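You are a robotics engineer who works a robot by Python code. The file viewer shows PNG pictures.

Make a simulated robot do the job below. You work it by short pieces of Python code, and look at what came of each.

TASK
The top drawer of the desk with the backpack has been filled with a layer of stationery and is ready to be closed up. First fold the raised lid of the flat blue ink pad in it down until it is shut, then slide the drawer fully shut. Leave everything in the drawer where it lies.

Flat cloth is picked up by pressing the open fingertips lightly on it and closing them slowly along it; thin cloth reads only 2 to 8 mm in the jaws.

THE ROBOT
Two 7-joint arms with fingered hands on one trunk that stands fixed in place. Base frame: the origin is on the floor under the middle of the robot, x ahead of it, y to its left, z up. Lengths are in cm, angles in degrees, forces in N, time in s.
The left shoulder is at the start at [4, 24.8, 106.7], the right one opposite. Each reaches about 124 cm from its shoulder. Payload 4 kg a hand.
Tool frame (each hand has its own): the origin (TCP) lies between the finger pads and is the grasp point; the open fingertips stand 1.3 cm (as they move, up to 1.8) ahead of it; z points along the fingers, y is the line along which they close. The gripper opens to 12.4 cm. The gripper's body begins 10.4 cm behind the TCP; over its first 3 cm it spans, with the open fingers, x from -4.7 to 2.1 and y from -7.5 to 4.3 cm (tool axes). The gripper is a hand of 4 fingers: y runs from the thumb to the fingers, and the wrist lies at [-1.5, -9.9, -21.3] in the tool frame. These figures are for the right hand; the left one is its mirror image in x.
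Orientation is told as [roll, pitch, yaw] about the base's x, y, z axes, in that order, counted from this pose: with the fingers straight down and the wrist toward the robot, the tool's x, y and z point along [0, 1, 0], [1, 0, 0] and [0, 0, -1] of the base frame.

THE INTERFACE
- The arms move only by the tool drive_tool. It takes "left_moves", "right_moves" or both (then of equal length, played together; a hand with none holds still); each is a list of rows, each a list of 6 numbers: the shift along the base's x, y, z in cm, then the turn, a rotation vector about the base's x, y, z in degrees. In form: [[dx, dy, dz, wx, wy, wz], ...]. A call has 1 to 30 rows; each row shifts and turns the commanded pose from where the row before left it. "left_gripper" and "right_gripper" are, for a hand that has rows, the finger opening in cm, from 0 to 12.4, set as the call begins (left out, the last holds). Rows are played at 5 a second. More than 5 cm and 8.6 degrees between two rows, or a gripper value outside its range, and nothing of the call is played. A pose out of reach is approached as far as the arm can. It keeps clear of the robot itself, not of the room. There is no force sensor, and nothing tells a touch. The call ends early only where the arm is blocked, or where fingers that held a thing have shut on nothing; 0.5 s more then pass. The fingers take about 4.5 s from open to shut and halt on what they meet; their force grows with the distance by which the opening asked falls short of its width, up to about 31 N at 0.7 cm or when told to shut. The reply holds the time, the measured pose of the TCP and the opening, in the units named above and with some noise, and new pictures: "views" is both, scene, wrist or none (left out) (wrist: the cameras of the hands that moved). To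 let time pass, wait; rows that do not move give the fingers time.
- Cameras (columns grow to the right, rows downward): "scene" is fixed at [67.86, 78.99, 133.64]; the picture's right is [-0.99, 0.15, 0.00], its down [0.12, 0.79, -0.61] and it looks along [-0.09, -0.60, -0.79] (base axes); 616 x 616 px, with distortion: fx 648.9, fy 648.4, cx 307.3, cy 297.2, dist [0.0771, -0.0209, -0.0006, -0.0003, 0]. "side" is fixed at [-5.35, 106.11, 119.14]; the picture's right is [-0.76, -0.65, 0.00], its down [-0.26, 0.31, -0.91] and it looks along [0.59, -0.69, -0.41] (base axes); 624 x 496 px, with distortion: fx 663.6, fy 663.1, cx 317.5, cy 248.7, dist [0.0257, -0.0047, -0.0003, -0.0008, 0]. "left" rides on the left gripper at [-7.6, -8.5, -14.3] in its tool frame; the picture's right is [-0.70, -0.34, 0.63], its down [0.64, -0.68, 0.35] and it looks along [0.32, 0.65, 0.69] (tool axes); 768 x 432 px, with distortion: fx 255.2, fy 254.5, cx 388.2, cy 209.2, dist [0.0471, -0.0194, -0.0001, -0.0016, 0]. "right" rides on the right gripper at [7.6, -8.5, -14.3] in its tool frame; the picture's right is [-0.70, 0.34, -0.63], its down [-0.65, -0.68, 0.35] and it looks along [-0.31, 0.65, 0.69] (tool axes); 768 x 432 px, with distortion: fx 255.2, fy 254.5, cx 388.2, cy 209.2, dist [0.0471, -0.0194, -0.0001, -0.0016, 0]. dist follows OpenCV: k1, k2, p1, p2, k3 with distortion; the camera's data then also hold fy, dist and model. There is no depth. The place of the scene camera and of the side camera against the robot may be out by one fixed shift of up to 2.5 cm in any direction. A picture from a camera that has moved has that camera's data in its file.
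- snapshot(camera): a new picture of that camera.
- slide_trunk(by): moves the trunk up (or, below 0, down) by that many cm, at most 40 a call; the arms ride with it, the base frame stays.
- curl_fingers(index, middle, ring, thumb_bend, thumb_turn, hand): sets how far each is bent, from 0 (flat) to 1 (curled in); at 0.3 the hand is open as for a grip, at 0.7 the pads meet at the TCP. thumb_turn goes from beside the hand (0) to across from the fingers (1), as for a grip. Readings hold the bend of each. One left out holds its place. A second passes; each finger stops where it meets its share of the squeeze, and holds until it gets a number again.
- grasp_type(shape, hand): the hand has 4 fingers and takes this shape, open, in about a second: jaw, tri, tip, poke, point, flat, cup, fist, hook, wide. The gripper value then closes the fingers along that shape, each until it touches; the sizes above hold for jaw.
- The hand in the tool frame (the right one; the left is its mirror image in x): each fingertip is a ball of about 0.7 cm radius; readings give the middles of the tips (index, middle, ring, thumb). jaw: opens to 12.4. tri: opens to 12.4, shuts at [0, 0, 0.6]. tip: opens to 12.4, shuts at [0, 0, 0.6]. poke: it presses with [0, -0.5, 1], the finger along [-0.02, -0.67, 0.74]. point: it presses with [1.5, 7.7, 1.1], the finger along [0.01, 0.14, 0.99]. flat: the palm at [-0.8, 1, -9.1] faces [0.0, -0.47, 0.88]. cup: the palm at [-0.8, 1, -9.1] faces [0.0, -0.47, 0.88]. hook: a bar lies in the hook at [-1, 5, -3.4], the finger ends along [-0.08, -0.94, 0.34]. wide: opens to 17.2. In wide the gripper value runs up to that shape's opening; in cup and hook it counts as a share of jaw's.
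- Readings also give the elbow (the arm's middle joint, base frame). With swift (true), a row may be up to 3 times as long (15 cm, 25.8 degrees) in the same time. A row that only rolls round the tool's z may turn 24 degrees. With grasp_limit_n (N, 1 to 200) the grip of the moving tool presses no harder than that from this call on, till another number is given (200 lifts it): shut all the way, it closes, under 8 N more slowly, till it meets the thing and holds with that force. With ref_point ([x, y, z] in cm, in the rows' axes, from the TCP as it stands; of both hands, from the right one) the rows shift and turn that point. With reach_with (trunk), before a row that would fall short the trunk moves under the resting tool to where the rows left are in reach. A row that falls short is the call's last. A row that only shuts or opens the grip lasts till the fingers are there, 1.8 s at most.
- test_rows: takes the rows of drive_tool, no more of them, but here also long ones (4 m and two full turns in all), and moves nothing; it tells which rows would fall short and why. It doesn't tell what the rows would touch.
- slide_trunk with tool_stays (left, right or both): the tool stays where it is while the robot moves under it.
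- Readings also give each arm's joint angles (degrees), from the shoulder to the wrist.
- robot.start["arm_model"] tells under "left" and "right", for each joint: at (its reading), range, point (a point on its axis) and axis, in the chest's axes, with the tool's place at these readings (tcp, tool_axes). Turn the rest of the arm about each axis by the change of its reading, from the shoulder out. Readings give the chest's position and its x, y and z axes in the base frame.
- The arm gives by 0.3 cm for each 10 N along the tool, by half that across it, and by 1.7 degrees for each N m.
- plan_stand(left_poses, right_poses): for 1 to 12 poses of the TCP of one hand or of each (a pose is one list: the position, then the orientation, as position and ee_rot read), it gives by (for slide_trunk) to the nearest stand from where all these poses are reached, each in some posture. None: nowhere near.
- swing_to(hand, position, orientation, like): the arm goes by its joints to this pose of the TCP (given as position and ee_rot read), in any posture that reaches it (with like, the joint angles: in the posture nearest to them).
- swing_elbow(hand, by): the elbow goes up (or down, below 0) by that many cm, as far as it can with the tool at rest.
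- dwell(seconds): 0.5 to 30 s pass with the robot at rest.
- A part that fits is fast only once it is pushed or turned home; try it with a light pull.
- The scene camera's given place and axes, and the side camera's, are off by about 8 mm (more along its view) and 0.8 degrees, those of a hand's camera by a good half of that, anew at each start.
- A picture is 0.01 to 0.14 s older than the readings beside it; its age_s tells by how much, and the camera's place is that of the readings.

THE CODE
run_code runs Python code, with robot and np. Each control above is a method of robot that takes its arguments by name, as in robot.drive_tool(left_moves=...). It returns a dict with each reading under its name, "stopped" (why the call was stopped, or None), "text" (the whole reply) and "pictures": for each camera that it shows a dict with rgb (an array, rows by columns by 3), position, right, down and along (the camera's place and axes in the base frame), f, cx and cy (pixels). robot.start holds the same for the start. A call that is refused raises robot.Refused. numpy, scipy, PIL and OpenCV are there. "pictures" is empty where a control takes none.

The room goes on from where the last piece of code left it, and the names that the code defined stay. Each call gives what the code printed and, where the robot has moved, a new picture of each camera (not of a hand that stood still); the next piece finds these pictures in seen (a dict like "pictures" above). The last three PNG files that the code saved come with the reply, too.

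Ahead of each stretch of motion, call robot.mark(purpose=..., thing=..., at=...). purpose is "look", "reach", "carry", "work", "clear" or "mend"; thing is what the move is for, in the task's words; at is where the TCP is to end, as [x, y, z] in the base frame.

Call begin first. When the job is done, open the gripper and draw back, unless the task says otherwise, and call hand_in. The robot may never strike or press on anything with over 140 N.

Request:
begin()

```text
The code runs in /workdir/runs/start0.
time_s: 0.0
left_position: [40.78, 54.06, 83.8]
left_ee_rot: [-0.1, 0.1, 0.0]
left_opening: 12.37
left_shape: jaw
left_bend: [0.3, 0.3, 0.3, 0.3, 0.98]
left_fingertips: [[-0.74, 6.87, 0.52], [0.89, 6.93, 0.53], [2.54, 7.01, 0.01], [0.01, -6.92, 0.12]]
left_joint angles: [-15.9, 50.0, 47.9, 141.3, 63.7, -92.4, 17.3]
left_elbow: [-6.61, 66.5, 77.18]
right_position: [89.37, 11.63, 78.7]
right_ee_rot: [0.0, 0.1, 0.0]
right_opening: 12.38
right_shape: jaw
right_bend: [0.3, 0.3, 0.3, 0.3, 0.98]
right_fingertips: [[0.81, 6.89, 0.43], [-0.9, 6.94, 0.51], [-2.63, 6.94, -0.03], [-0.08, -6.83, 0.01]]
right_joint angles: [65.4, -0.1, -43.8, 76.8, 13.6, -91.3, 42.5]
right_elbow: [49.12, -22.07, 80.5]
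trunk travel left (down, up): [-23.0, 24.7]
chest position: [0.59, 0.48, 107.25]
chest axes: [[0.9886, -0.0002, -0.1507], [-0.0004, 1.0, -0.0041], [0.1507, 0.0041, 0.9886]]
at 0 s; pictures: scene, right, left, side
```

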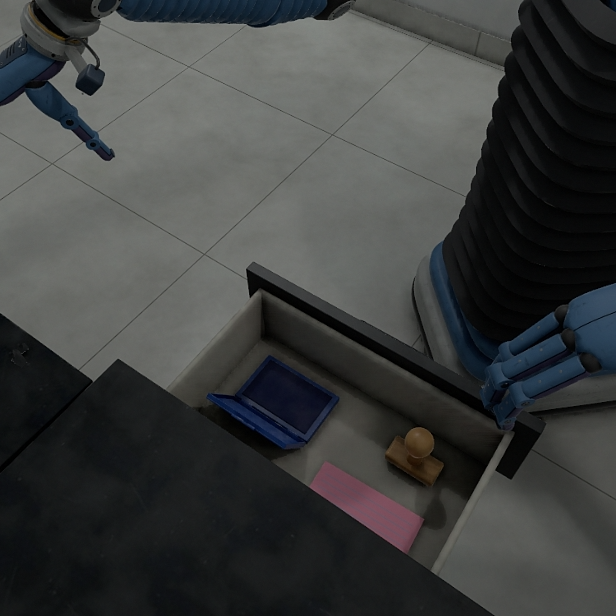

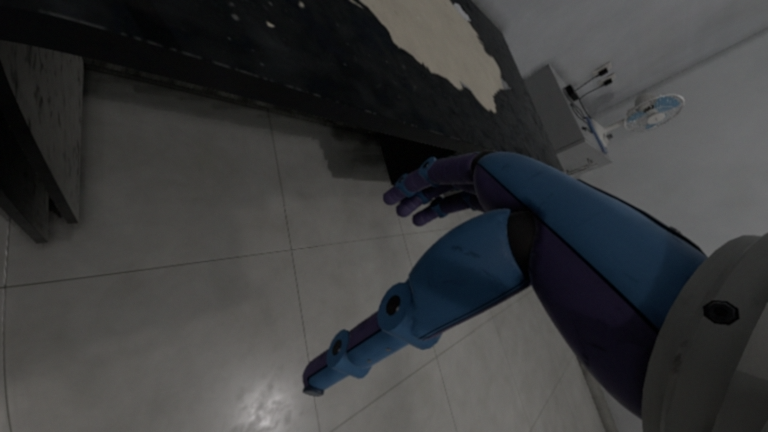

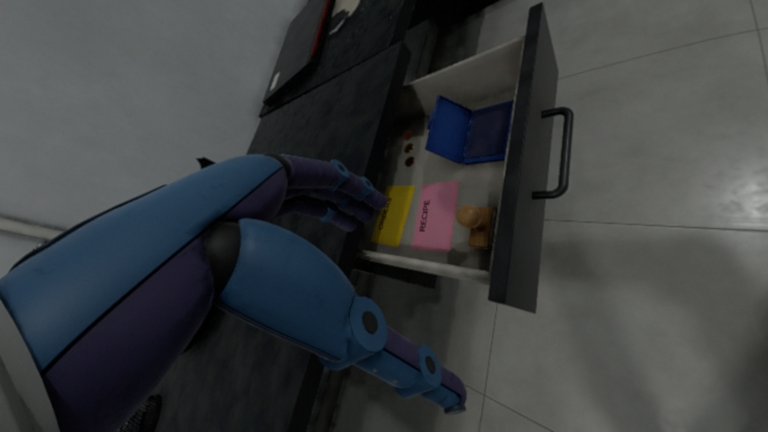

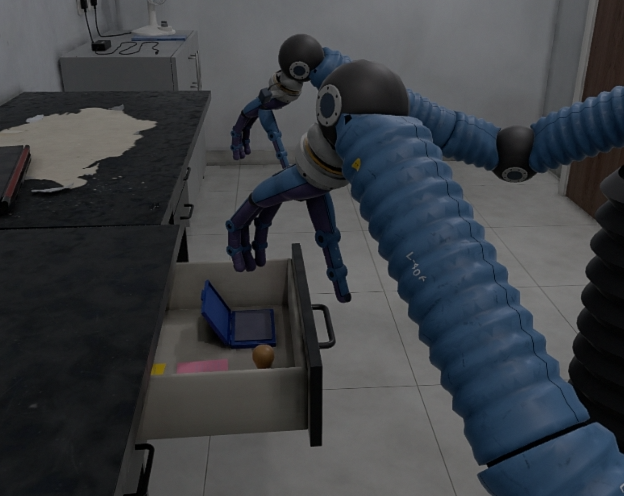

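```python
import cv2, numpy as np
from PIL import Image
S=robot.start
print(S.keys())
P0=S['pictures']
for k,v in P0.items():
    print(k,{a:(b if a!='rgb' else b.shape) for a,b in v.items()})
print(S['arm_model'])
def crop(pic,box,scale,name,gain=1.6,grid=20):
    x0,y0,x1,y1=box
    im=pic['rgb'][y0:y1,x0:x1].astype(np.float32)
    im=np.clip(255*((im/255*gain)**0.8),0,255).astype(np.uint8)
    im=cv2.resize(im,None,fx=scale,fy=scale,interpolation=cv2.INTER_CUBIC)
    if grid:
        for x in range((x0//grid+1)*grid,x1,grid):
            X=int((x-x0+0.5)*scale); cv2.line(im,(X,0),(X,8),(255,255,0),1); cv2.putText(im,str(x),(X-12,20),0,0.38,(255,255,0),1)
        for y in range((y0//grid+1)*grid,y1,grid):
            Y=int((y-y0+0.5)*scale); cv2.line(im,(0,Y),(8,Y),(255,255,0),1); cv2.putText(im,str(y),(10,Y+4),0,0.38,(255,255,0),1)
    if name: Image.fromarray(im).save(name)
    return im
crop(P0['scene'],(190,335,360,465),6,'a.png',grid=10)
crop(P0['side'],(180,265,300,365),8,'b.png',grid=10)
crop(P0['left'],(410,80,530,180),8,'c.png',grid=10)
```

```text
dict_keys(['stopped', 'text', 'time_s', 'left_position', 'left_ee_rot', 'left_opening', 'left_shape', 'left_bend', 'left_fingertips', 'left_joint angles', 'left_elbow', 'right_position', 'right_ee_rot', 'right_opening', 'right_shape', 'right_bend', 'right_fingertips', 'right_joint angles', 'right_elbow', 'trunk travel left (down, up)', 'chest position', 'chest axes', 'pictures', 'arm_model'])
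scene {'position': array([ 67.86,  78.99, 133.64]), 'right': array([-0.9892,  0.1465,  0.    ]), 'down': array([ 0.1165,  0.7863, -0.6068]), 'along': array([-0.0889, -0.6002, -0.7949]), 'f': 648.9, 'cx': 307.3, 'cy': 297.2, 'fy': 648.4, 'dist': array([ 0.0771, -0.0209, -0.0006, -0.0003,  0.    ]), 'model': 'radial', 'age_s': 0.021, 'rgb': (616, 616, 3)}
right {'position': array([81.07, 19.28, 92.9 ]), 'right': array([ 0.3384, -0.6963,  0.633 ]), 'down': array([-0.6814, -0.6452, -0.3455]), 'along': array([ 0.6489, -0.3144, -0.6929]), 'f': 255.2, 'cx': 388.2, 'cy': 209.2, 'fy': 254.5, 'dist': array([ 0.0471, -0.0194, -0.0001, -0.0016,  0.    ]), 'model': 'radial', 'age_s': 0.015, 'rgb': (432, 768, 3)}
left {'position': array([32.07, 46.45, 98.06]), 'right': array([-0.3354, -0.6966, -0.6343]), 'down': array([-0.6843,  0.6428, -0.3441]), 'along': array([ 0.6475,  0.3186, -0.6923]), 'f': 255.2, 'cx': 388.2, 'cy': 209.2, 'fy': 254.5, 'dist': array([ 0.0471, -0.0194, -0.0001, -0.0016,  0.    ]), 'model': 'radial', 'age_s': 0.021, 'rgb': (432, 768, 3)}
side {'position': array([ -5.35, 106.11, 119.14]), 'right': array([-0.7606, -0.6492,  0.    ]), 'down': array([-0.2637,  0.3089, -0.9138]), 'along': array([ 0.5933, -0.695 , -0.4062]), 'f': 663.6, 'cx': 317.5, 'cy': 248.7, 'fy': 663.1, 'dist': array([ 0.0257, -0.0047, -0.0003, -0.0008,  0.    ]), 'model': 'radial', 'age_s': 0.021, 'rgb': (496, 624, 3)}
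{'left': {'at': [-15.85, 49.96, 47.88, 141.29, 63.72, -92.41, 17.32], 'range': [[-66.0, 170.0], [-23.0, 147.0], [-147.0, 147.0], [2.0, 144.0], [-164.0, 164.0], [-115.0, 115.0], [-172.0, 172.0]], 'point': [[3.54, 15.84, 0.22], [3.54, 24.37, 0.25], [0.83, 36.35, -9.37], [-2.58, 66.05, -30.46], [9.05, 64.53, -19.89], [29.78, 54.69, 3.32], [33.72, 54.72, -0.51]], 'axis': [[0.0006, -1.0, -0.004], [0.963, 0.0017, -0.2694], [0.1738, -0.768, 0.6165], [0.5763, -0.4283, -0.696], [-0.635, 0.3015, -0.7113], [-0.2062, -0.9534, -0.22], [-0.7172, -0.0057, 0.6969]], 'slides': [False, False, False, False, False, False, False], 'tcp': [42.84, 53.34, -16.24], 'tool_axes': [[-0.0014, 1.0, 0.0068], [0.9882, 0.0003, 0.1533], [0.1533, 0.0069, -0.9882]]}, 'right': {'at': [65.44, -0.11, -43.83, 76.82, 13.63, -91.34, 42.53], 'range': [[-66.0, 170.0], [-23.0, 147.0], [-147.0, 147.0], [2.0, 144.0], [-164.0, 164.0], [-115.0, 115.0], [-172.0, 172.0]], 'point': [[3.56, -16.71, 0.09], [3.57, -25.24, 0.05], [17.78, -25.18, -6.38], [52.03, -22.51, -18.96], [62.64, -12.73, -12.54], [78.82, 9.23, 5.38], [82.76, 9.26, 1.55]], 'axis': [[0.0006, -1.0, -0.004], [-0.4121, 0.0034, -0.9111], [0.9111, 0.0041, -0.4121], [0.2871, -0.7238, 0.6275], [0.4957, 0.6728, 0.5492], [0.4721, -0.7395, 0.4798], [0.7171, 0.0057, -0.6969]], 'slides': [False, False, False, False, False, False, False], 'tcp': [91.87, 10.88, -14.16], 'tool_axes': [[-0.0014, 1.0, 0.0067], [0.9882, 0.0004, 0.1533], [0.1533, 0.0069, -0.9882]]}}
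at 0 s; pictures: a.png, b.png, c.png
```

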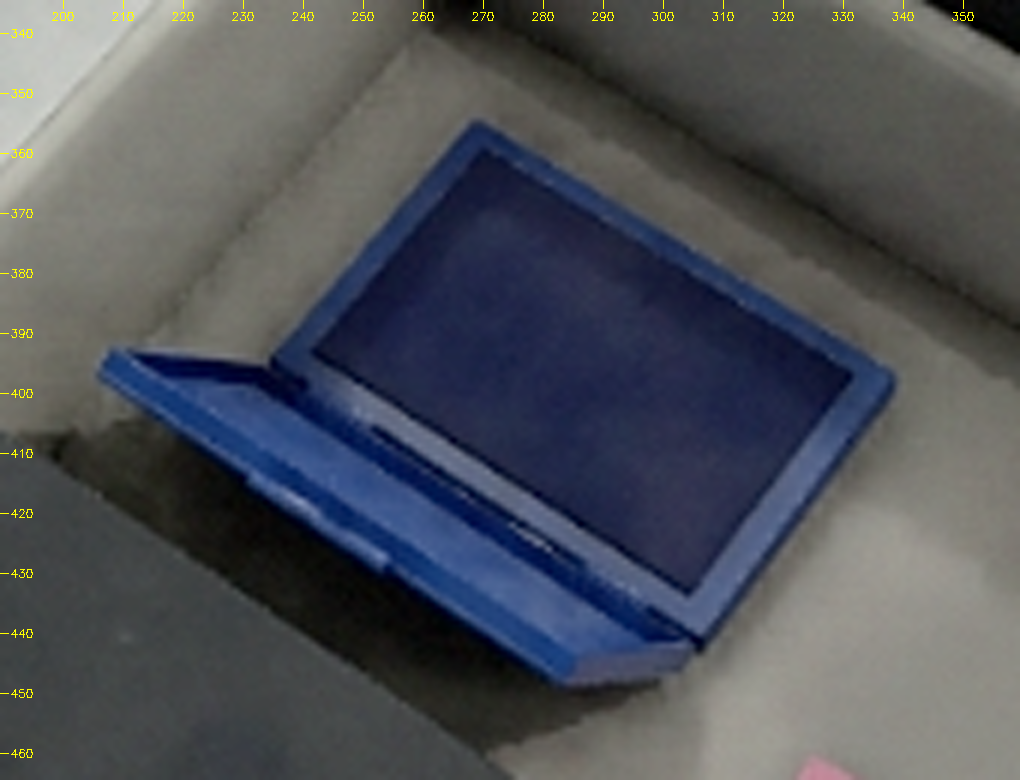

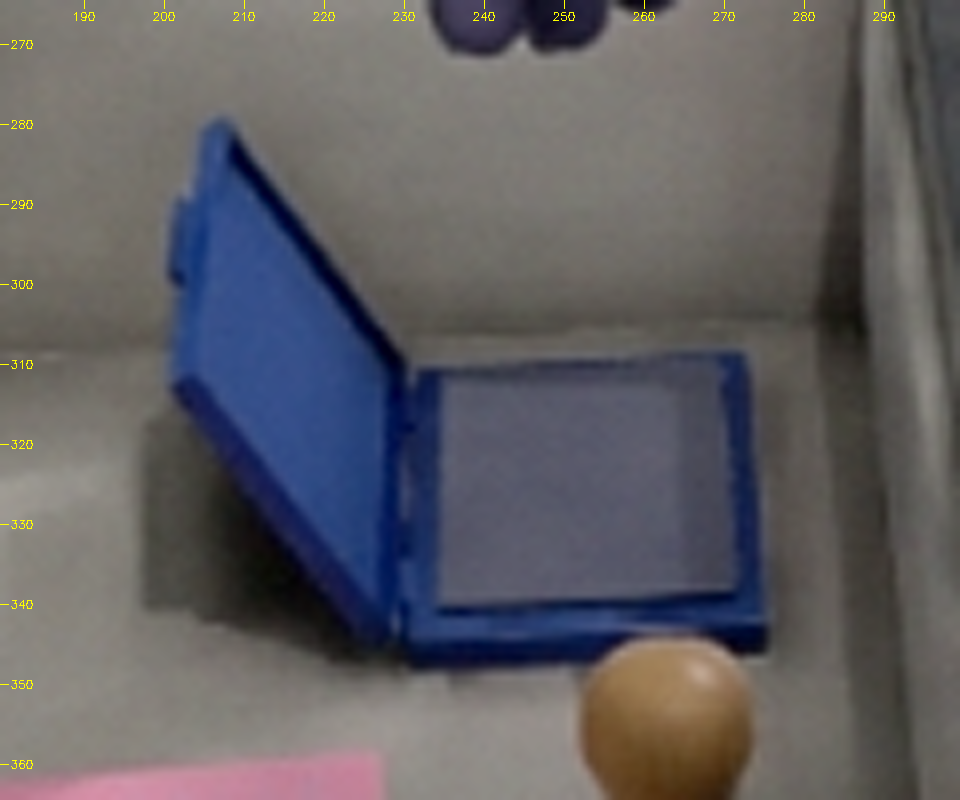

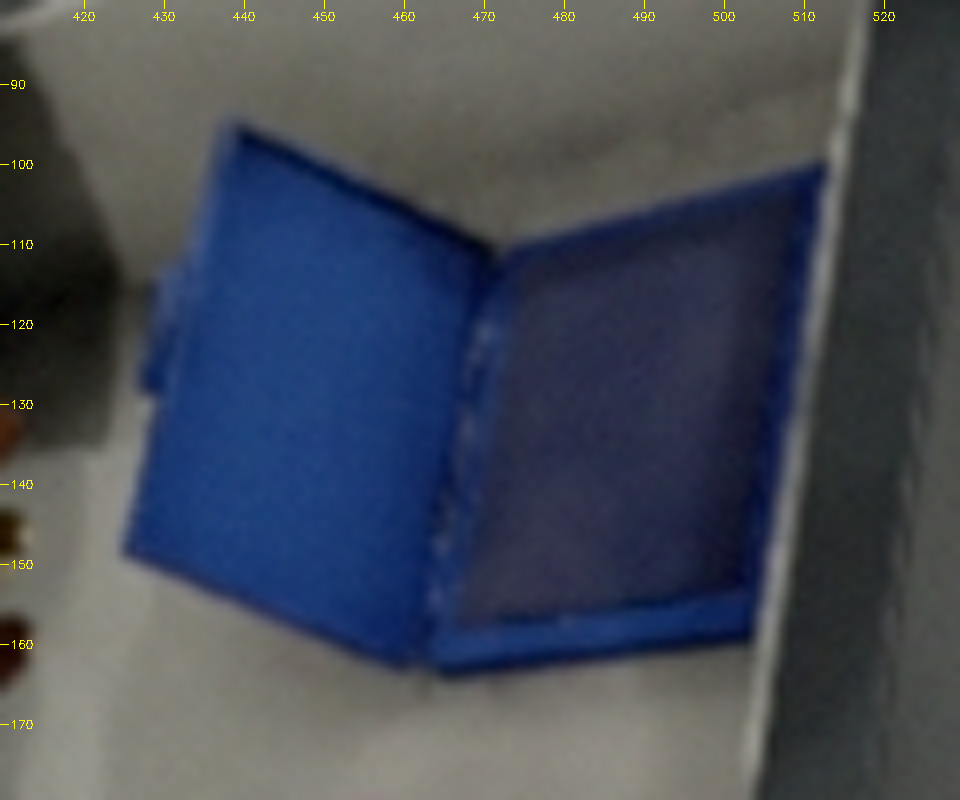

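```python
crop(P0['scene'],(90,240,570,616),2.5,'a.png',grid=20,gain=2.2)
crop(P0['side'],(110,200,370,470),4.5,'b.png',grid=10,gain=2.2)
crop(P0['left'],(330,0,600,330),4,'c.png',grid=10,gain=2.2)
```

```text
at 0 s; pictures: a.png, b.png, c.png
```

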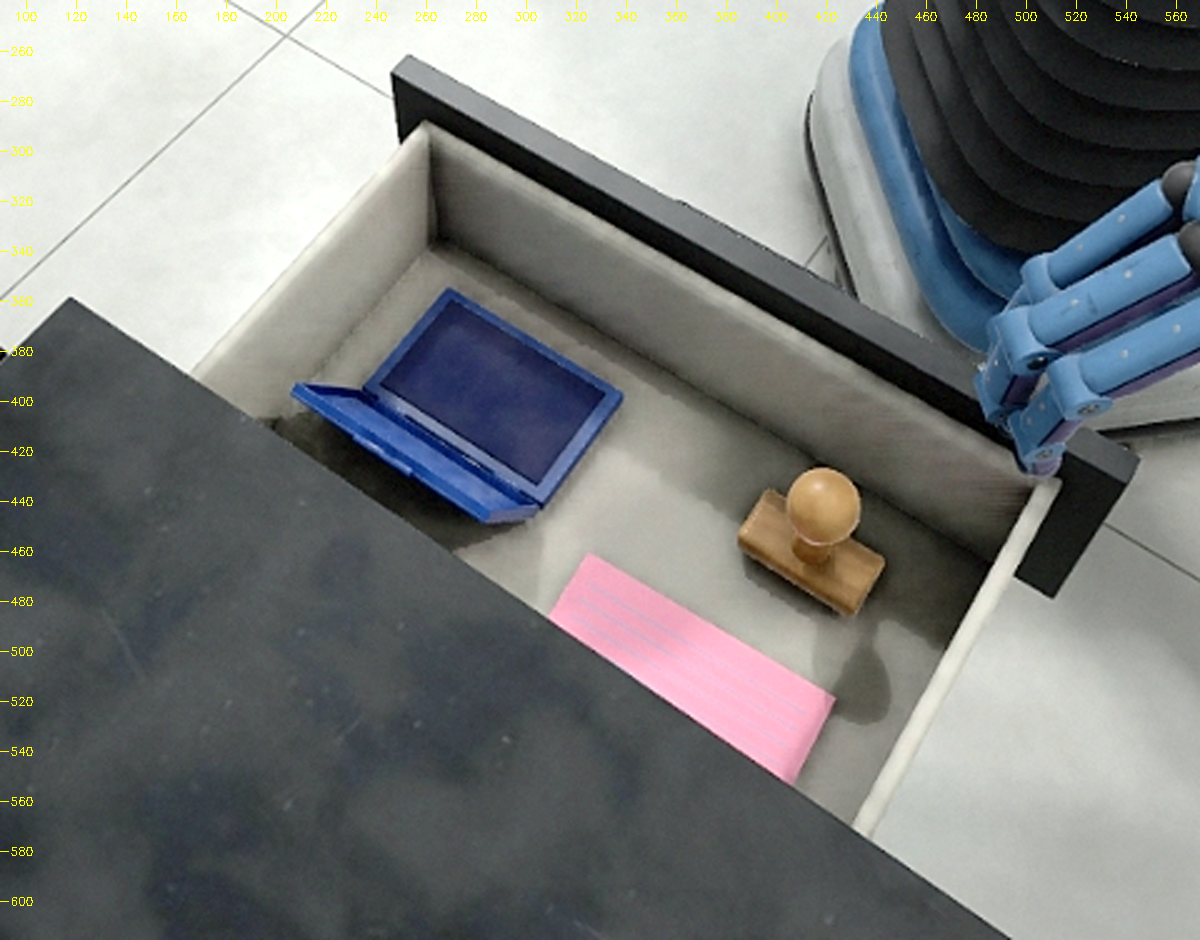

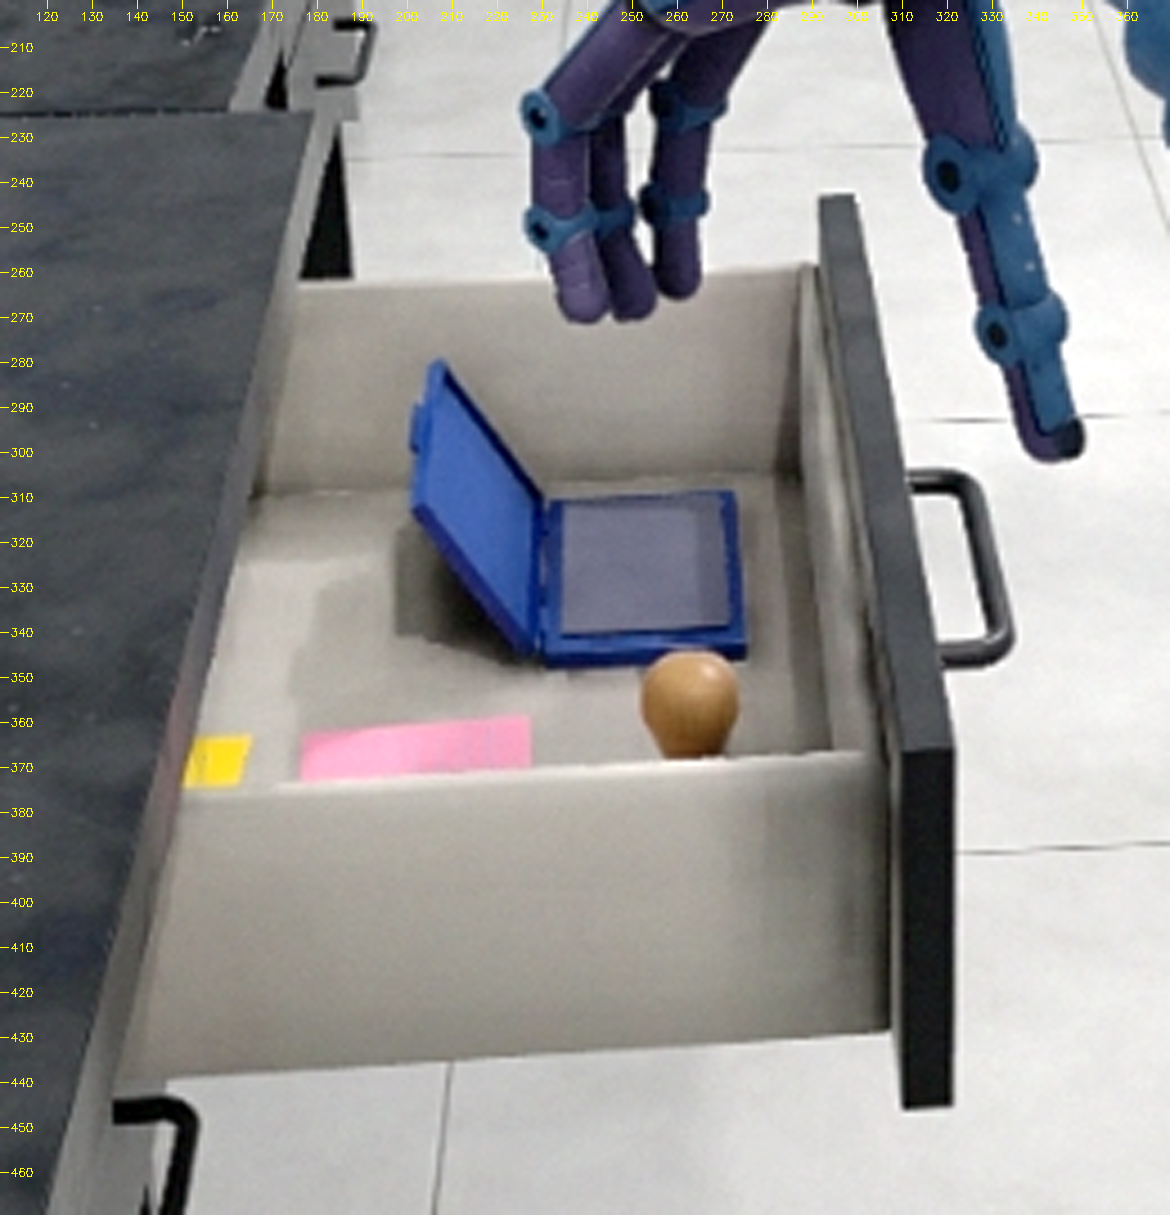

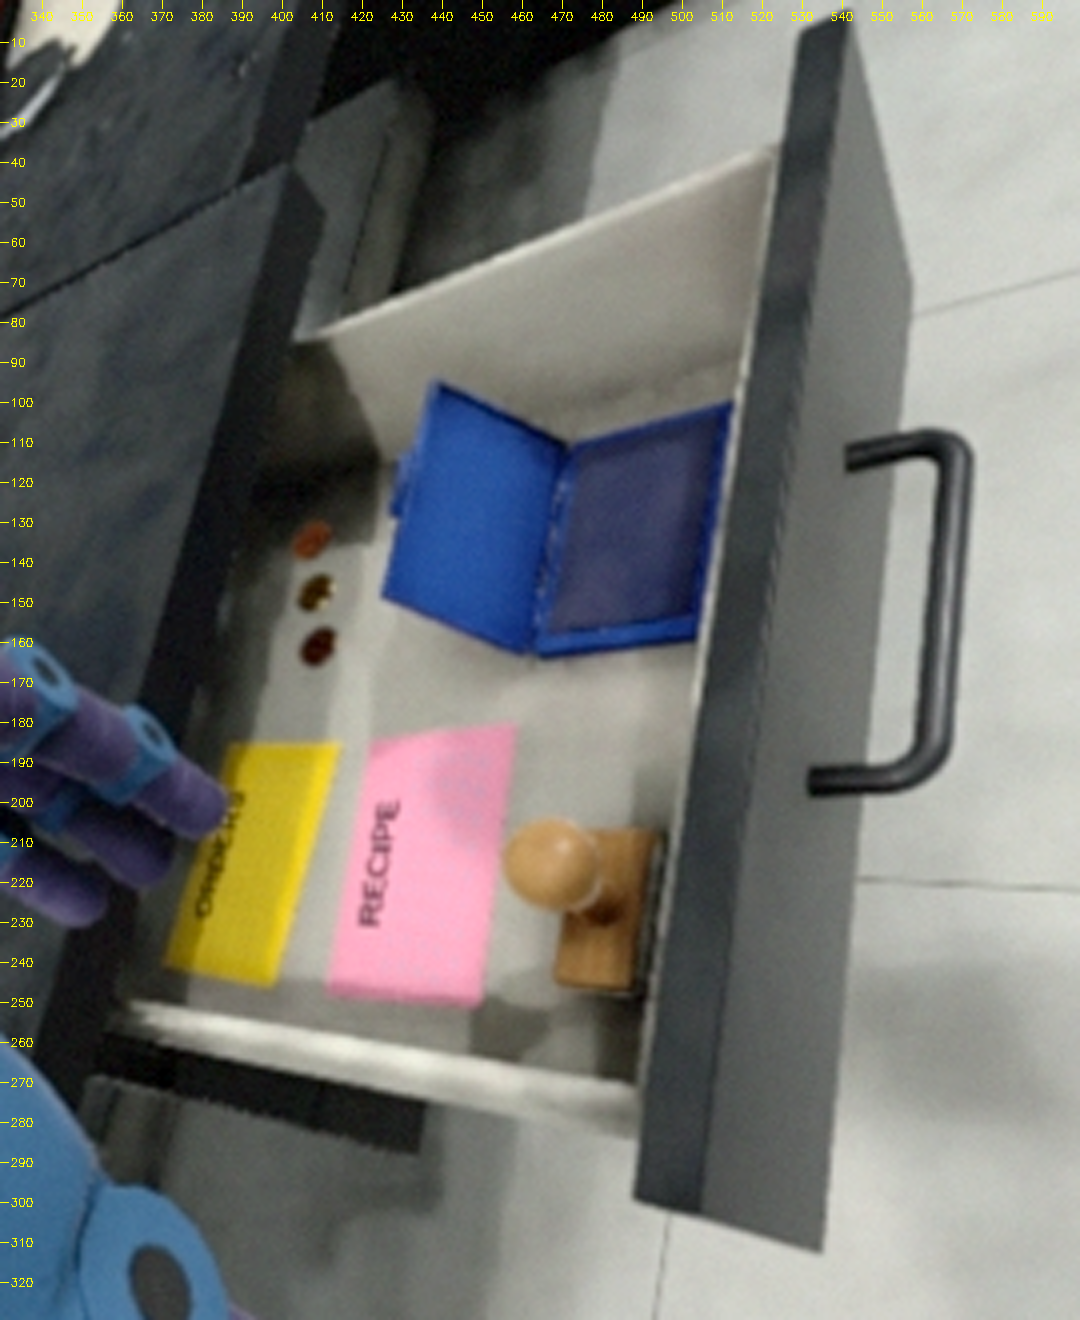

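```python
from scipy.spatial.transform import Rotation as Rot
R0=np.array([[0,1,0],[1,0,0],[0,0,-1.]]).T
def Rof(rpy): return Rot.from_euler('xyz',rpy,degrees=True).as_matrix()@R0
def rpyof(R): return Rot.from_matrix(R@R0.T).as_euler('xyz',degrees=True)
def camR(c):
    M=np.array([c['right'],c['down'],c['along']]); U,_,Vt=np.linalg.svd(M); return U@Vt
def Kof(c): return np.array([[c['f'],0,c['cx']],[0,c['fy'],c['cy']],[0,0,1.]])
def proj(c,X):
    X=np.atleast_2d(np.array(X,float)); Y=(X-c['position'])@camR(c).T
    uv,_=cv2.projectPoints(Y,np.zeros(3),np.zeros(3),Kof(c),np.array(c['dist'],float)); return uv[:,0]
def ray(c,uv):
    p=cv2.undistortPoints(np.array([[uv]],float),Kof(c),np.array(c['dist'],float))[0,0]
    d=camR(c).T@np.array([p[0],p[1],1]); return d/np.linalg.norm(d)
def tri(obs):
    A=np.zeros((3,3));b=np.zeros(3)
    for c,uv in obs:
        d=ray(c,uv);M=np.eye(3)-np.outer(d,d);A+=M;b+=M@c['position']
    return np.linalg.solve(A,b)
def tips(r,h):
    return np.array(r[h+'_position'])+np.array(r[h+'_fingertips'])@Rof(r[h+'_ee_rot']).T
for h in ['left','right']:
    T=tips(S,h); print(h,T.round(2))
    for c in ['scene','side',h]: print(c,proj(P0[c],T).round(1).tolist())
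def mosaic(ims,name,cols=2):
    H=max(i.shape[0] for i in ims);W=max(i.shape[1] for i in ims)
    rows=(len(ims)+cols-1)//cols
    M=np.zeros((rows*H,cols*W,3),np.uint8)
    for k,i in enumerate(ims): M[(k//cols)*H:(k//cols)*H+i.shape[0],(k%cols)*W:(k%cols)*W+i.shape[1]]=i
    Image.fromarray(M).save(name)
mosaic([crop(P0['scene'],(470,380,530,440),9,None,grid=10),crop(P0['scene'],(70,115,130,175),9,None,grid=10),crop(P0['side'],(220,225,280,285),9,None,grid=10),crop(P0['side'],(315,260,375,320),9,None,grid=10)],'a.png')
crop(P0['side'],(220,120,300,180),10,'b.png',grid=10)
mosaic([crop(P0['left'],(330,175,400,245),8,None,grid=10),crop(P0['left'],(415,362,485,432),8,None,grid=10)],'c.png')
```

```text
left [[47.65 53.32 83.27]
 [47.71 54.95 83.26]
 [47.79 56.6  83.77]
 [33.86 54.07 83.69]]
scene [[492.6, 388.7], [498.1, 405.4], [505.1, 420.2], [651.2, 374.5]]
side [[269.0, 268.7], [259.4, 273.0], [249.1, 273.6], [353.1, 302.4]]
left [[381.1, 196.1], [368.6, 207.6], [352.2, 216.7], [449.5, 374.0]]
right [[96.26 12.44 78.26]
 [96.31 10.73 78.18]
 [96.31  9.   78.72]
 [82.54 11.55 78.7 ]]
scene [[0.1, 172.1], [1.7, 163.4], [1.8, 150.9], [114.1, 154.9]]
side [[240.4, 162.8], [246.1, 161.4], [251.7, 157.2], [290.5, 172.4]]
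right [[395.5, 199.1], [408.3, 211.6], [425.3, 221.9], [326.9, 383.7]]
at 0 s; pictures: a.png, b.png, c.png
```

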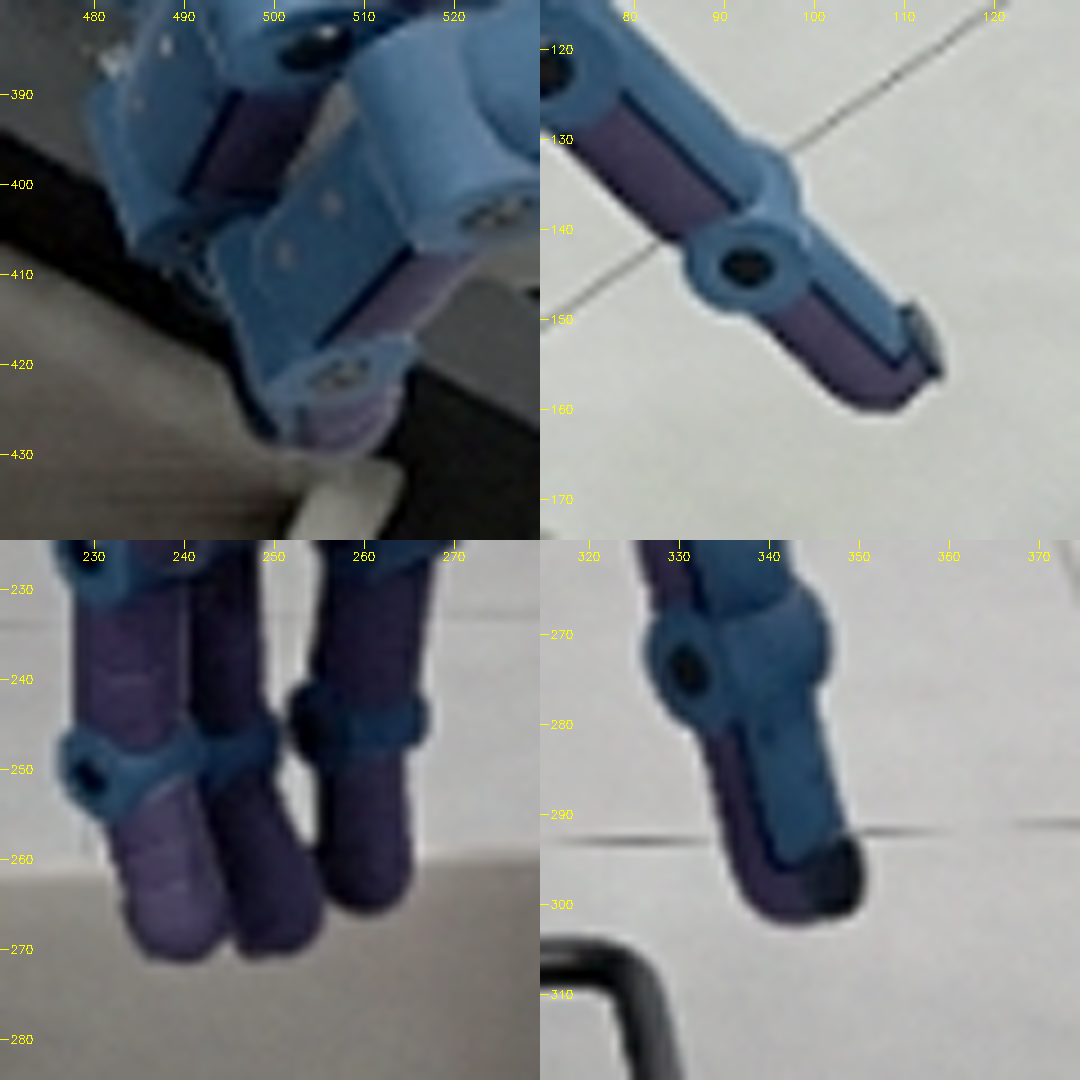

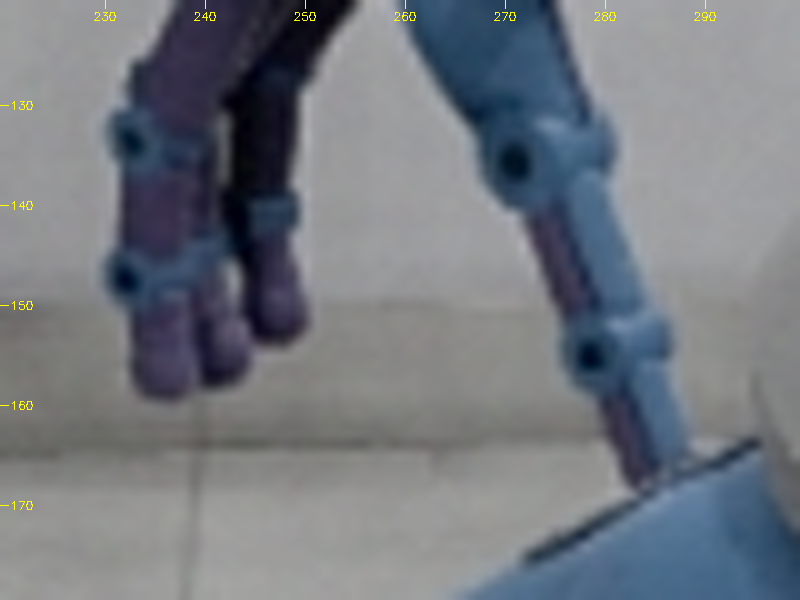

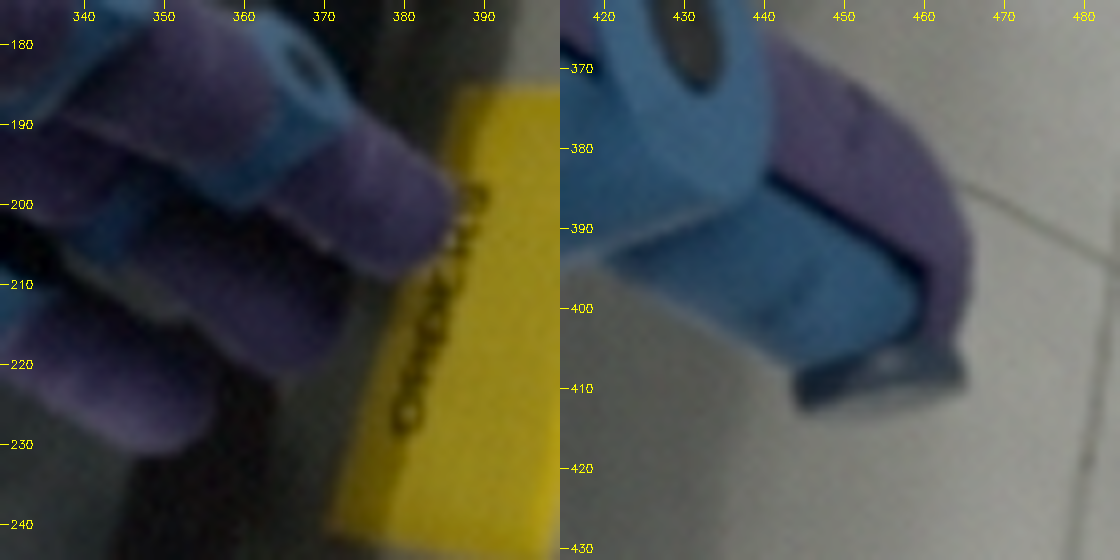

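```python
from scipy.optimize import least_squares
pts={
'A':dict(scene=(269,354.5),side=(272.8,308.5)),
'B':dict(scene=(339,397),side=(275.3,341.5)),
'C':dict(scene=(306.5,441),side=(230.5,343.5),left=(464.5,162.5)),
'D':dict(scene=(235,394),side=(231.5,310.5),left=(472.5,110.5)),
'E':dict(scene=(208.5,392.5),side=(207.8,279.3),left=(439,94.5)),
'F':dict(scene=(285.8,443.8),side=(203.5,311),left=(425.3,148.3)),
'Eo':dict(scene=(205.3,396.5),side=(205,280.5)),
'Fo':dict(scene=(283,448.8),side=(200.7,313)),
'G':dict(scene=(245.7,268.8),side=(291.5,243.2),left=(529.5,7.5)),
'H':dict(scene=(252.8,261.6),side=(299.3,242.8),left=(541.5,2.5)),
'I':dict(scene=(539,433),side=(310.3,365.8),left=(487.8,298.7)),
'J':dict(scene=(545.3,422),side=(321.5,365.5),left=(504.7,302.7)),
'K':dict(side=(321.3,445.2),left=(535.3,312.5)),
'L':dict(scene=(510.8,478.5),side=(310,445.8)),
'M':dict(scene=(325.5,460.7),side=(227.2,358.5),left=(458.5,180)),
'N':dict(scene=(423.5,519),left=(449.7,251)),
'O':dict(side=(177,362.7),left=(422,184.3)),
'ball':dict(scene=(419.2,441.8),side=(263,355),left=(467.2,215.3)),
'desk':dict(scene=(117.8,358.8),side=(178.5,224.8),left=(402,40.5)),
'yel':dict(side=(165.3,362.8),left=(414.5,185)),
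'inkC':dict(scene=(304.5,434),side=(234.3,340),left=(466.8,157.5)),
'wallfar':dict(scene=(260.5,288.3),side=(290.5,258.5),left=(523.5,35.5)),
}
TL=tips(S,'left');TR=tips(S,'right')
known=[('side',TL[0],(260,260.8)),('side',TL[1],(250,265.5)),('side',TL[2],(239.3,266)),('side',TL[3],(343,296)),
('side',TR[0],(236,156)),('side',TR[1],(241.5,155)),('side',TR[2],(247,151)),
('scene',TR[3],(107.2,154.5)),('scene',TL[2],(505.5,422)),
('left',TL[0],(379,202)),('left',TL[1],(365,214)),('left',TL[2],(348.5,223.7)),('left',TL[3],(450,392))]
def adj(c,p):
    d=dict(c); R=Rot.from_rotvec(np.radians(p[3:6])).as_matrix()
    d['position']=np.array(c['position'])+p[:3]
    for k in ['right','down','along']: d[k]=R@np.array(c[k])
    return d
names=list(pts)
X0=np.array([tri([(P0[c],uv) for c,uv in pts[n].items()]) for n in names])
def cams(p):
    return dict(scene=adj(P0['scene'],np.r_[p[0:3]+p[18:21],p[3:6]]),side=adj(P0['side'],np.r_[p[6:9]+p[18:21],p[9:12]]),left=adj(P0['left'],p[12:18]))
def res(p):
    C=cams(p);X=p[21:].reshape(-1,3);r=[]
    D=dict(zip(names,X))
    for n,x in zip(names,X):
        for c,uv in pts[n].items(): r+=list((proj(C[c],x)[0]-uv)/0.7)
    for c,x,uv in known: r+=list((proj(C[c],x)[0]-uv)/(1.0 if c!='left' else 1.8))
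    r+=list(p[0:3]/.6)+list(p[3:6]/.55)+list(p[6:9]/.6)+list(p[9:12]/.55)+list(p[12:15]/.35)+list(p[15:18]/.35)+list(p[18:21]/1.3)
    for grp in ['ABCD','EF','GHIJ','KL','MNO']:
        z=np.array([D[g][2] for g in grp]); r+=list((z-z.mean())/0.08)
    r+=list((D['J']-D['K'])[:2]/0.08)+list((D['I']-D['L'])[:2]/0.08)
    return np.array(r)
sol=least_squares(res,np.r_[np.zeros(21),X0.ravel()],loss='soft_l1')
print(sol.x[:21].round(2),sol.cost)
C=cams(sol.x);X=dict(zip(names,sol.x[21:].reshape(-1,3)))
for n,x0 in zip(names,X0): print(n,X[n].round(2),x0.round(1),[(c,(proj(C[c],X[n])[0]-uv).round(1).tolist()) for c,uv in pts[n].items()])
for c,x,uv in known: print(c,(proj(C[c],x)[0]-uv).round(1))
```

```text
[ 0.05 -0.09  0.1   0.5  -0.46 -0.47 -0.17 -0.07 -0.2   0.07  0.35  0.19
  0.66 -0.12 -0.14 -0.64  0.17 -0.35 -0.58 -0.93 -0.44] 18.79287337340007
A [65.83 33.07 61.28] [66.2 34.1 62.8] [('scene', [0.0, -0.0]), ('side', [-0.1, -0.1])]
B [57.99 40.57 61.29] [58.4 41.5 62.8] [('scene', [0.0, -0.1]), ('side', [-0.1, 0.2])]
C [62.87 45.64 61.28] [63.  46.3 62. ] [('scene', [-0.1, -0.4]), ('side', [0.3, 0.4]), ('left', [-1.5, 0.1])]
D [70.71 38.2  61.29] [70.9 38.9 62.1] [('scene', [-0.1, 0.6]), ('side', [0.4, -0.2]), ('left', [0.2, -0.1])]
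E [73.35 40.86 67.46] [73.6 41.5 68.1] [('scene', [0.2, 0.1]), ('side', [0.0, 0.0]), ('left', [-0.3, -0.4])]
F [65.51 48.48 67.5 ] [65.7 49.2 68.3] [('scene', [0.0, 0.3]), ('side', [-0.0, 0.0]), ('left', [0.4, -0.2])]
Eo [73.78 41.15 67.19] [74.  42.3 68.8] [('scene', [0.0, -0.1]), ('side', [-0.1, 0.0])]
Fo [65.87 48.79 67.13] [66.2 49.8 68.7] [('scene', [0.0, -0.1]), ('side', [-0.1, 0.1])]
G [67.4  26.35 71.07] [67.8 26.8 71.6] [('scene', [-0.0, -0.0]), ('side', [0.0, 0.0]), ('left', [-0.0, 0.0])]
H [66.4  25.37 71.07] [66.8 25.8 71.6] [('scene', [0.1, 0.2]), ('side', [0.1, 0.2]), ('left', [-0.1, -0.4])]
I [39.78 52.85 71.08] [39.9 53.4 71.9] [('scene', [0.7, -0.1]), ('side', [-0.2, 0.4]), ('left', [0.2, -0.4])]
J [38.73 51.77 71.06] [38.9 52.3 71.9] [('scene', [0.2, 0.0]), ('side', [0.6, 0.2]), ('left', [-0.4, -0.3])]
K [38.72 51.78 58.55] [38.7 52.6 59.8] [('side', [0.1, -0.1]), ('left', [-0.0, -0.1])]
L [39.75 52.84 58.57] [40.3 53.6 60. ] [('scene', [-0.3, 0.5]), ('side', [0.3, -0.2])]
M [61.02 48.16 60.6 ] [61.1 48.9 61.5] [('scene', [-0.2, -0.1]), ('side', [-0.2, 0.0]), ('left', [0.3, 0.4])]
N [51.46 56.42 60.57] [51.2 56.8 60.6] [('scene', [0.0, -0.1]), ('left', [-0.2, 0.1])]
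O [66.08 53.88 60.57] [66.  54.8 61.6] [('side', [-0.2, -0.3]), ('left', [0.3, 0.3])]
ball [51.03 50.05 66.52] [51.2 50.7 67.3] [('scene', [-0.2, -0.0]), ('side', [0.0, -0.2]), ('left', [0.1, 0.4])]
desk [81.78 39.5  74.84] [82.2 40.1 75.4] [('scene', [-0.1, 0.1]), ('side', [0.4, -0.5]), ('left', [0.0, 0.5])]
yel [67.25 55.17 60.67] [67.1 56.1 61.7] [('side', [-0.1, -0.2]), ('left', [0.2, 0.2])]
inkC [62.99 44.76 61.47] [63.1 45.4 62.3] [('scene', [-0.2, -0.8]), ('side', [0.0, 0.3]), ('left', [-0.5, 0.6])]
wallfar [65.89 28.69 69.48] [66.2 29.1 70. ] [('scene', [0.2, 1.5]), ('side', [-1.6, -0.6]), ('left', [1.3, -0.3])]
side [-0.3  0.6]
side [-0.1  0.2]
side [0.  0.1]
side [-0.  -0.7]
side [-0.3  0.5]
side [-0.   0.2]
side [0.2 0. ]
scene [ 0.  -0.5]
scene [-0.2 -0.4]
left [-0.5  0.8]
left [0.7 0.4]
left [ 0.4 -0.1]
left [-0.5 -0.1]
at 0 s; pictures: none, as the robot has not moved
```

```python
v=(X['J']-X['H'])+(X['I']-X['G']);v[2]=0;v/=np.linalg.norm(v)
u=np.array([v[1],-v[0],0]);ez=np.array([0,0,1.])
O=(X['J']+X['H'])/2;O[2]=0
B=np.array([u,v,ez])
loc=lambda x:(np.array(x)-O)@B.T
wor=lambda l:np.array(l,float)@B+O
print(u,v,O,np.degrees(np.arctan2(u[1],u[0])))
for n in names: print(n,loc(X[n]).round(2))
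def onplane(c,uv,axis,val):
    d=B@ray(c,uv);p=loc(c['position']);return p+d*(val-p[axis])/d[axis]
print('handle roots',onplane(C['left'],(541.5,114),0,0),onplane(C['left'],(532,195),0,0))
for a,b in [((325,307),(568,112)),((331.5,342),(562,190))]:
    x=tri([(C['side'],a),(C['left'],b)]);print('handle corner',loc(x).round(2),proj(C['side'],x),proj(C['left'],x))
print('desk edge',[onplane(C['scene'],p,2,74.84).round(2) for p in [(200,413.5),(310,488.5),(430,571.5),(494,615)]])
print('desk lower corner',onplane(C['left'],(411,52),0,loc(X['desk'])[0]))
print('coins',[onplane(C['left'],p,2,60.6).round(2) for p in [(407,134.5),(408.3,147.5),(408.5,161)]])
print('floor corner',onplane(C['scene'],(264,337),2,60.5))
print('other handle',[onplane(C['side'],p,2,64.8).round(2) for p in [(135,446),(151,448)]])
```

```text
[0.69138325 0.7224882  0.        ] [-0.7224882   0.69138325  0.        ] [52.56508729 38.5698027   0.        ] 46.26029471121487
A [  5.19 -13.39  61.28]
B [ 5.19 -2.53 61.29]
C [12.23 -2.55 61.28]
D [ 12.28 -13.37  61.29]
E [ 16.03 -13.43  67.46]
F [16.11 -2.5  67.5 ]
Eo [ 16.53 -13.54  67.19]
Fo [16.59 -2.54 67.13]
G [  1.42 -19.16  71.07]
H [ 3.000e-02 -1.912e+01  7.107e+01]
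I [ 1.48 19.11 71.08]
J [-3.000e-02  1.912e+01  7.106e+01]
K [-2.000e-02  1.914e+01  5.855e+01]
L [ 1.45 19.13 58.57]
M [12.78  0.52 60.6 ]
N [12.13 13.14 60.57]
O [20.41  0.82 60.57]
ball [ 7.23  9.04 66.52]
desk [ 20.88 -20.46  74.84]
yel [22.15  0.87 60.67]
inkC [11.68 -3.25 61.47]
wallfar [  2.08 -16.46  69.48]
handle roots [ 0.         -6.20937453 65.09749511] [ 0.          5.71481605 65.28830838]
handle corner [-3.05 -5.1  65.78] [[324.93418255 306.96741956]] [[568.10594875 112.02589108]]
handle corner [-2.98  5.33 65.66] [[332.02366794 342.18947131]] [[561.18020119 189.76364557]]
desk edge [array([20.83, -9.26, 74.84]), array([20.86,  4.  , 74.84]), array([20.89, 16.34, 74.84]), array([20.82, 22.08, 74.84])]
desk lower corner [ 20.87547057 -20.71956665  72.12363376]
coins [array([ 27.76, -12.12,  60.6 ]), array([26.39, -8.52, 60.6 ]), array([25.38, -5.04, 60.6 ])]
floor corner [  3.01840831 -15.91416854  60.5       ]
other handle [array([22.69, 24.39, 64.8 ]), array([20.78, 24.93, 64.8 ])]
at 0 s; pictures: none, as the robot has not moved
```

```python
crop(P0['side'],(215,100,375,310),6,'a.png',grid=10,gain=2.0)
crop(P0['side'],(220,25,340,180),7,'b.png',grid=10,gain=2.0)
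crop(P0['scene'],(470,270,616,440),6,'c.png',grid=10,gain=2.0)
def toolplane(c,uv,r,h,x):
    R=Rof(r[h+'_ee_rot']);p=R.T@(c['position']-np.array(r[h+'_position']));d=R.T@ray(c,uv)
    return (p+d*(x-p[0])/d[0]).round(2)
def totool(x,r,h): return (Rof(r[h+'_ee_rot']).T@(x-np.array(r[h+'_position']))).round(2)
print('ring PIP screw',totool(tri([(C['side'],(229,225.5)),(C['scene'],(525.5,403))]),S,'left'))
print('ring DIP screw',totool(tri([(C['side'],(229.5,250.5)),(C['scene'],(507.5,421))]),S,'left'))
```

```text
ring PIP screw [ 3.67  7.19 -5.55]
ring DIP screw [ 3.42  7.65 -2.14]
at 0 s; pictures: a.png, b.png, c.png
```

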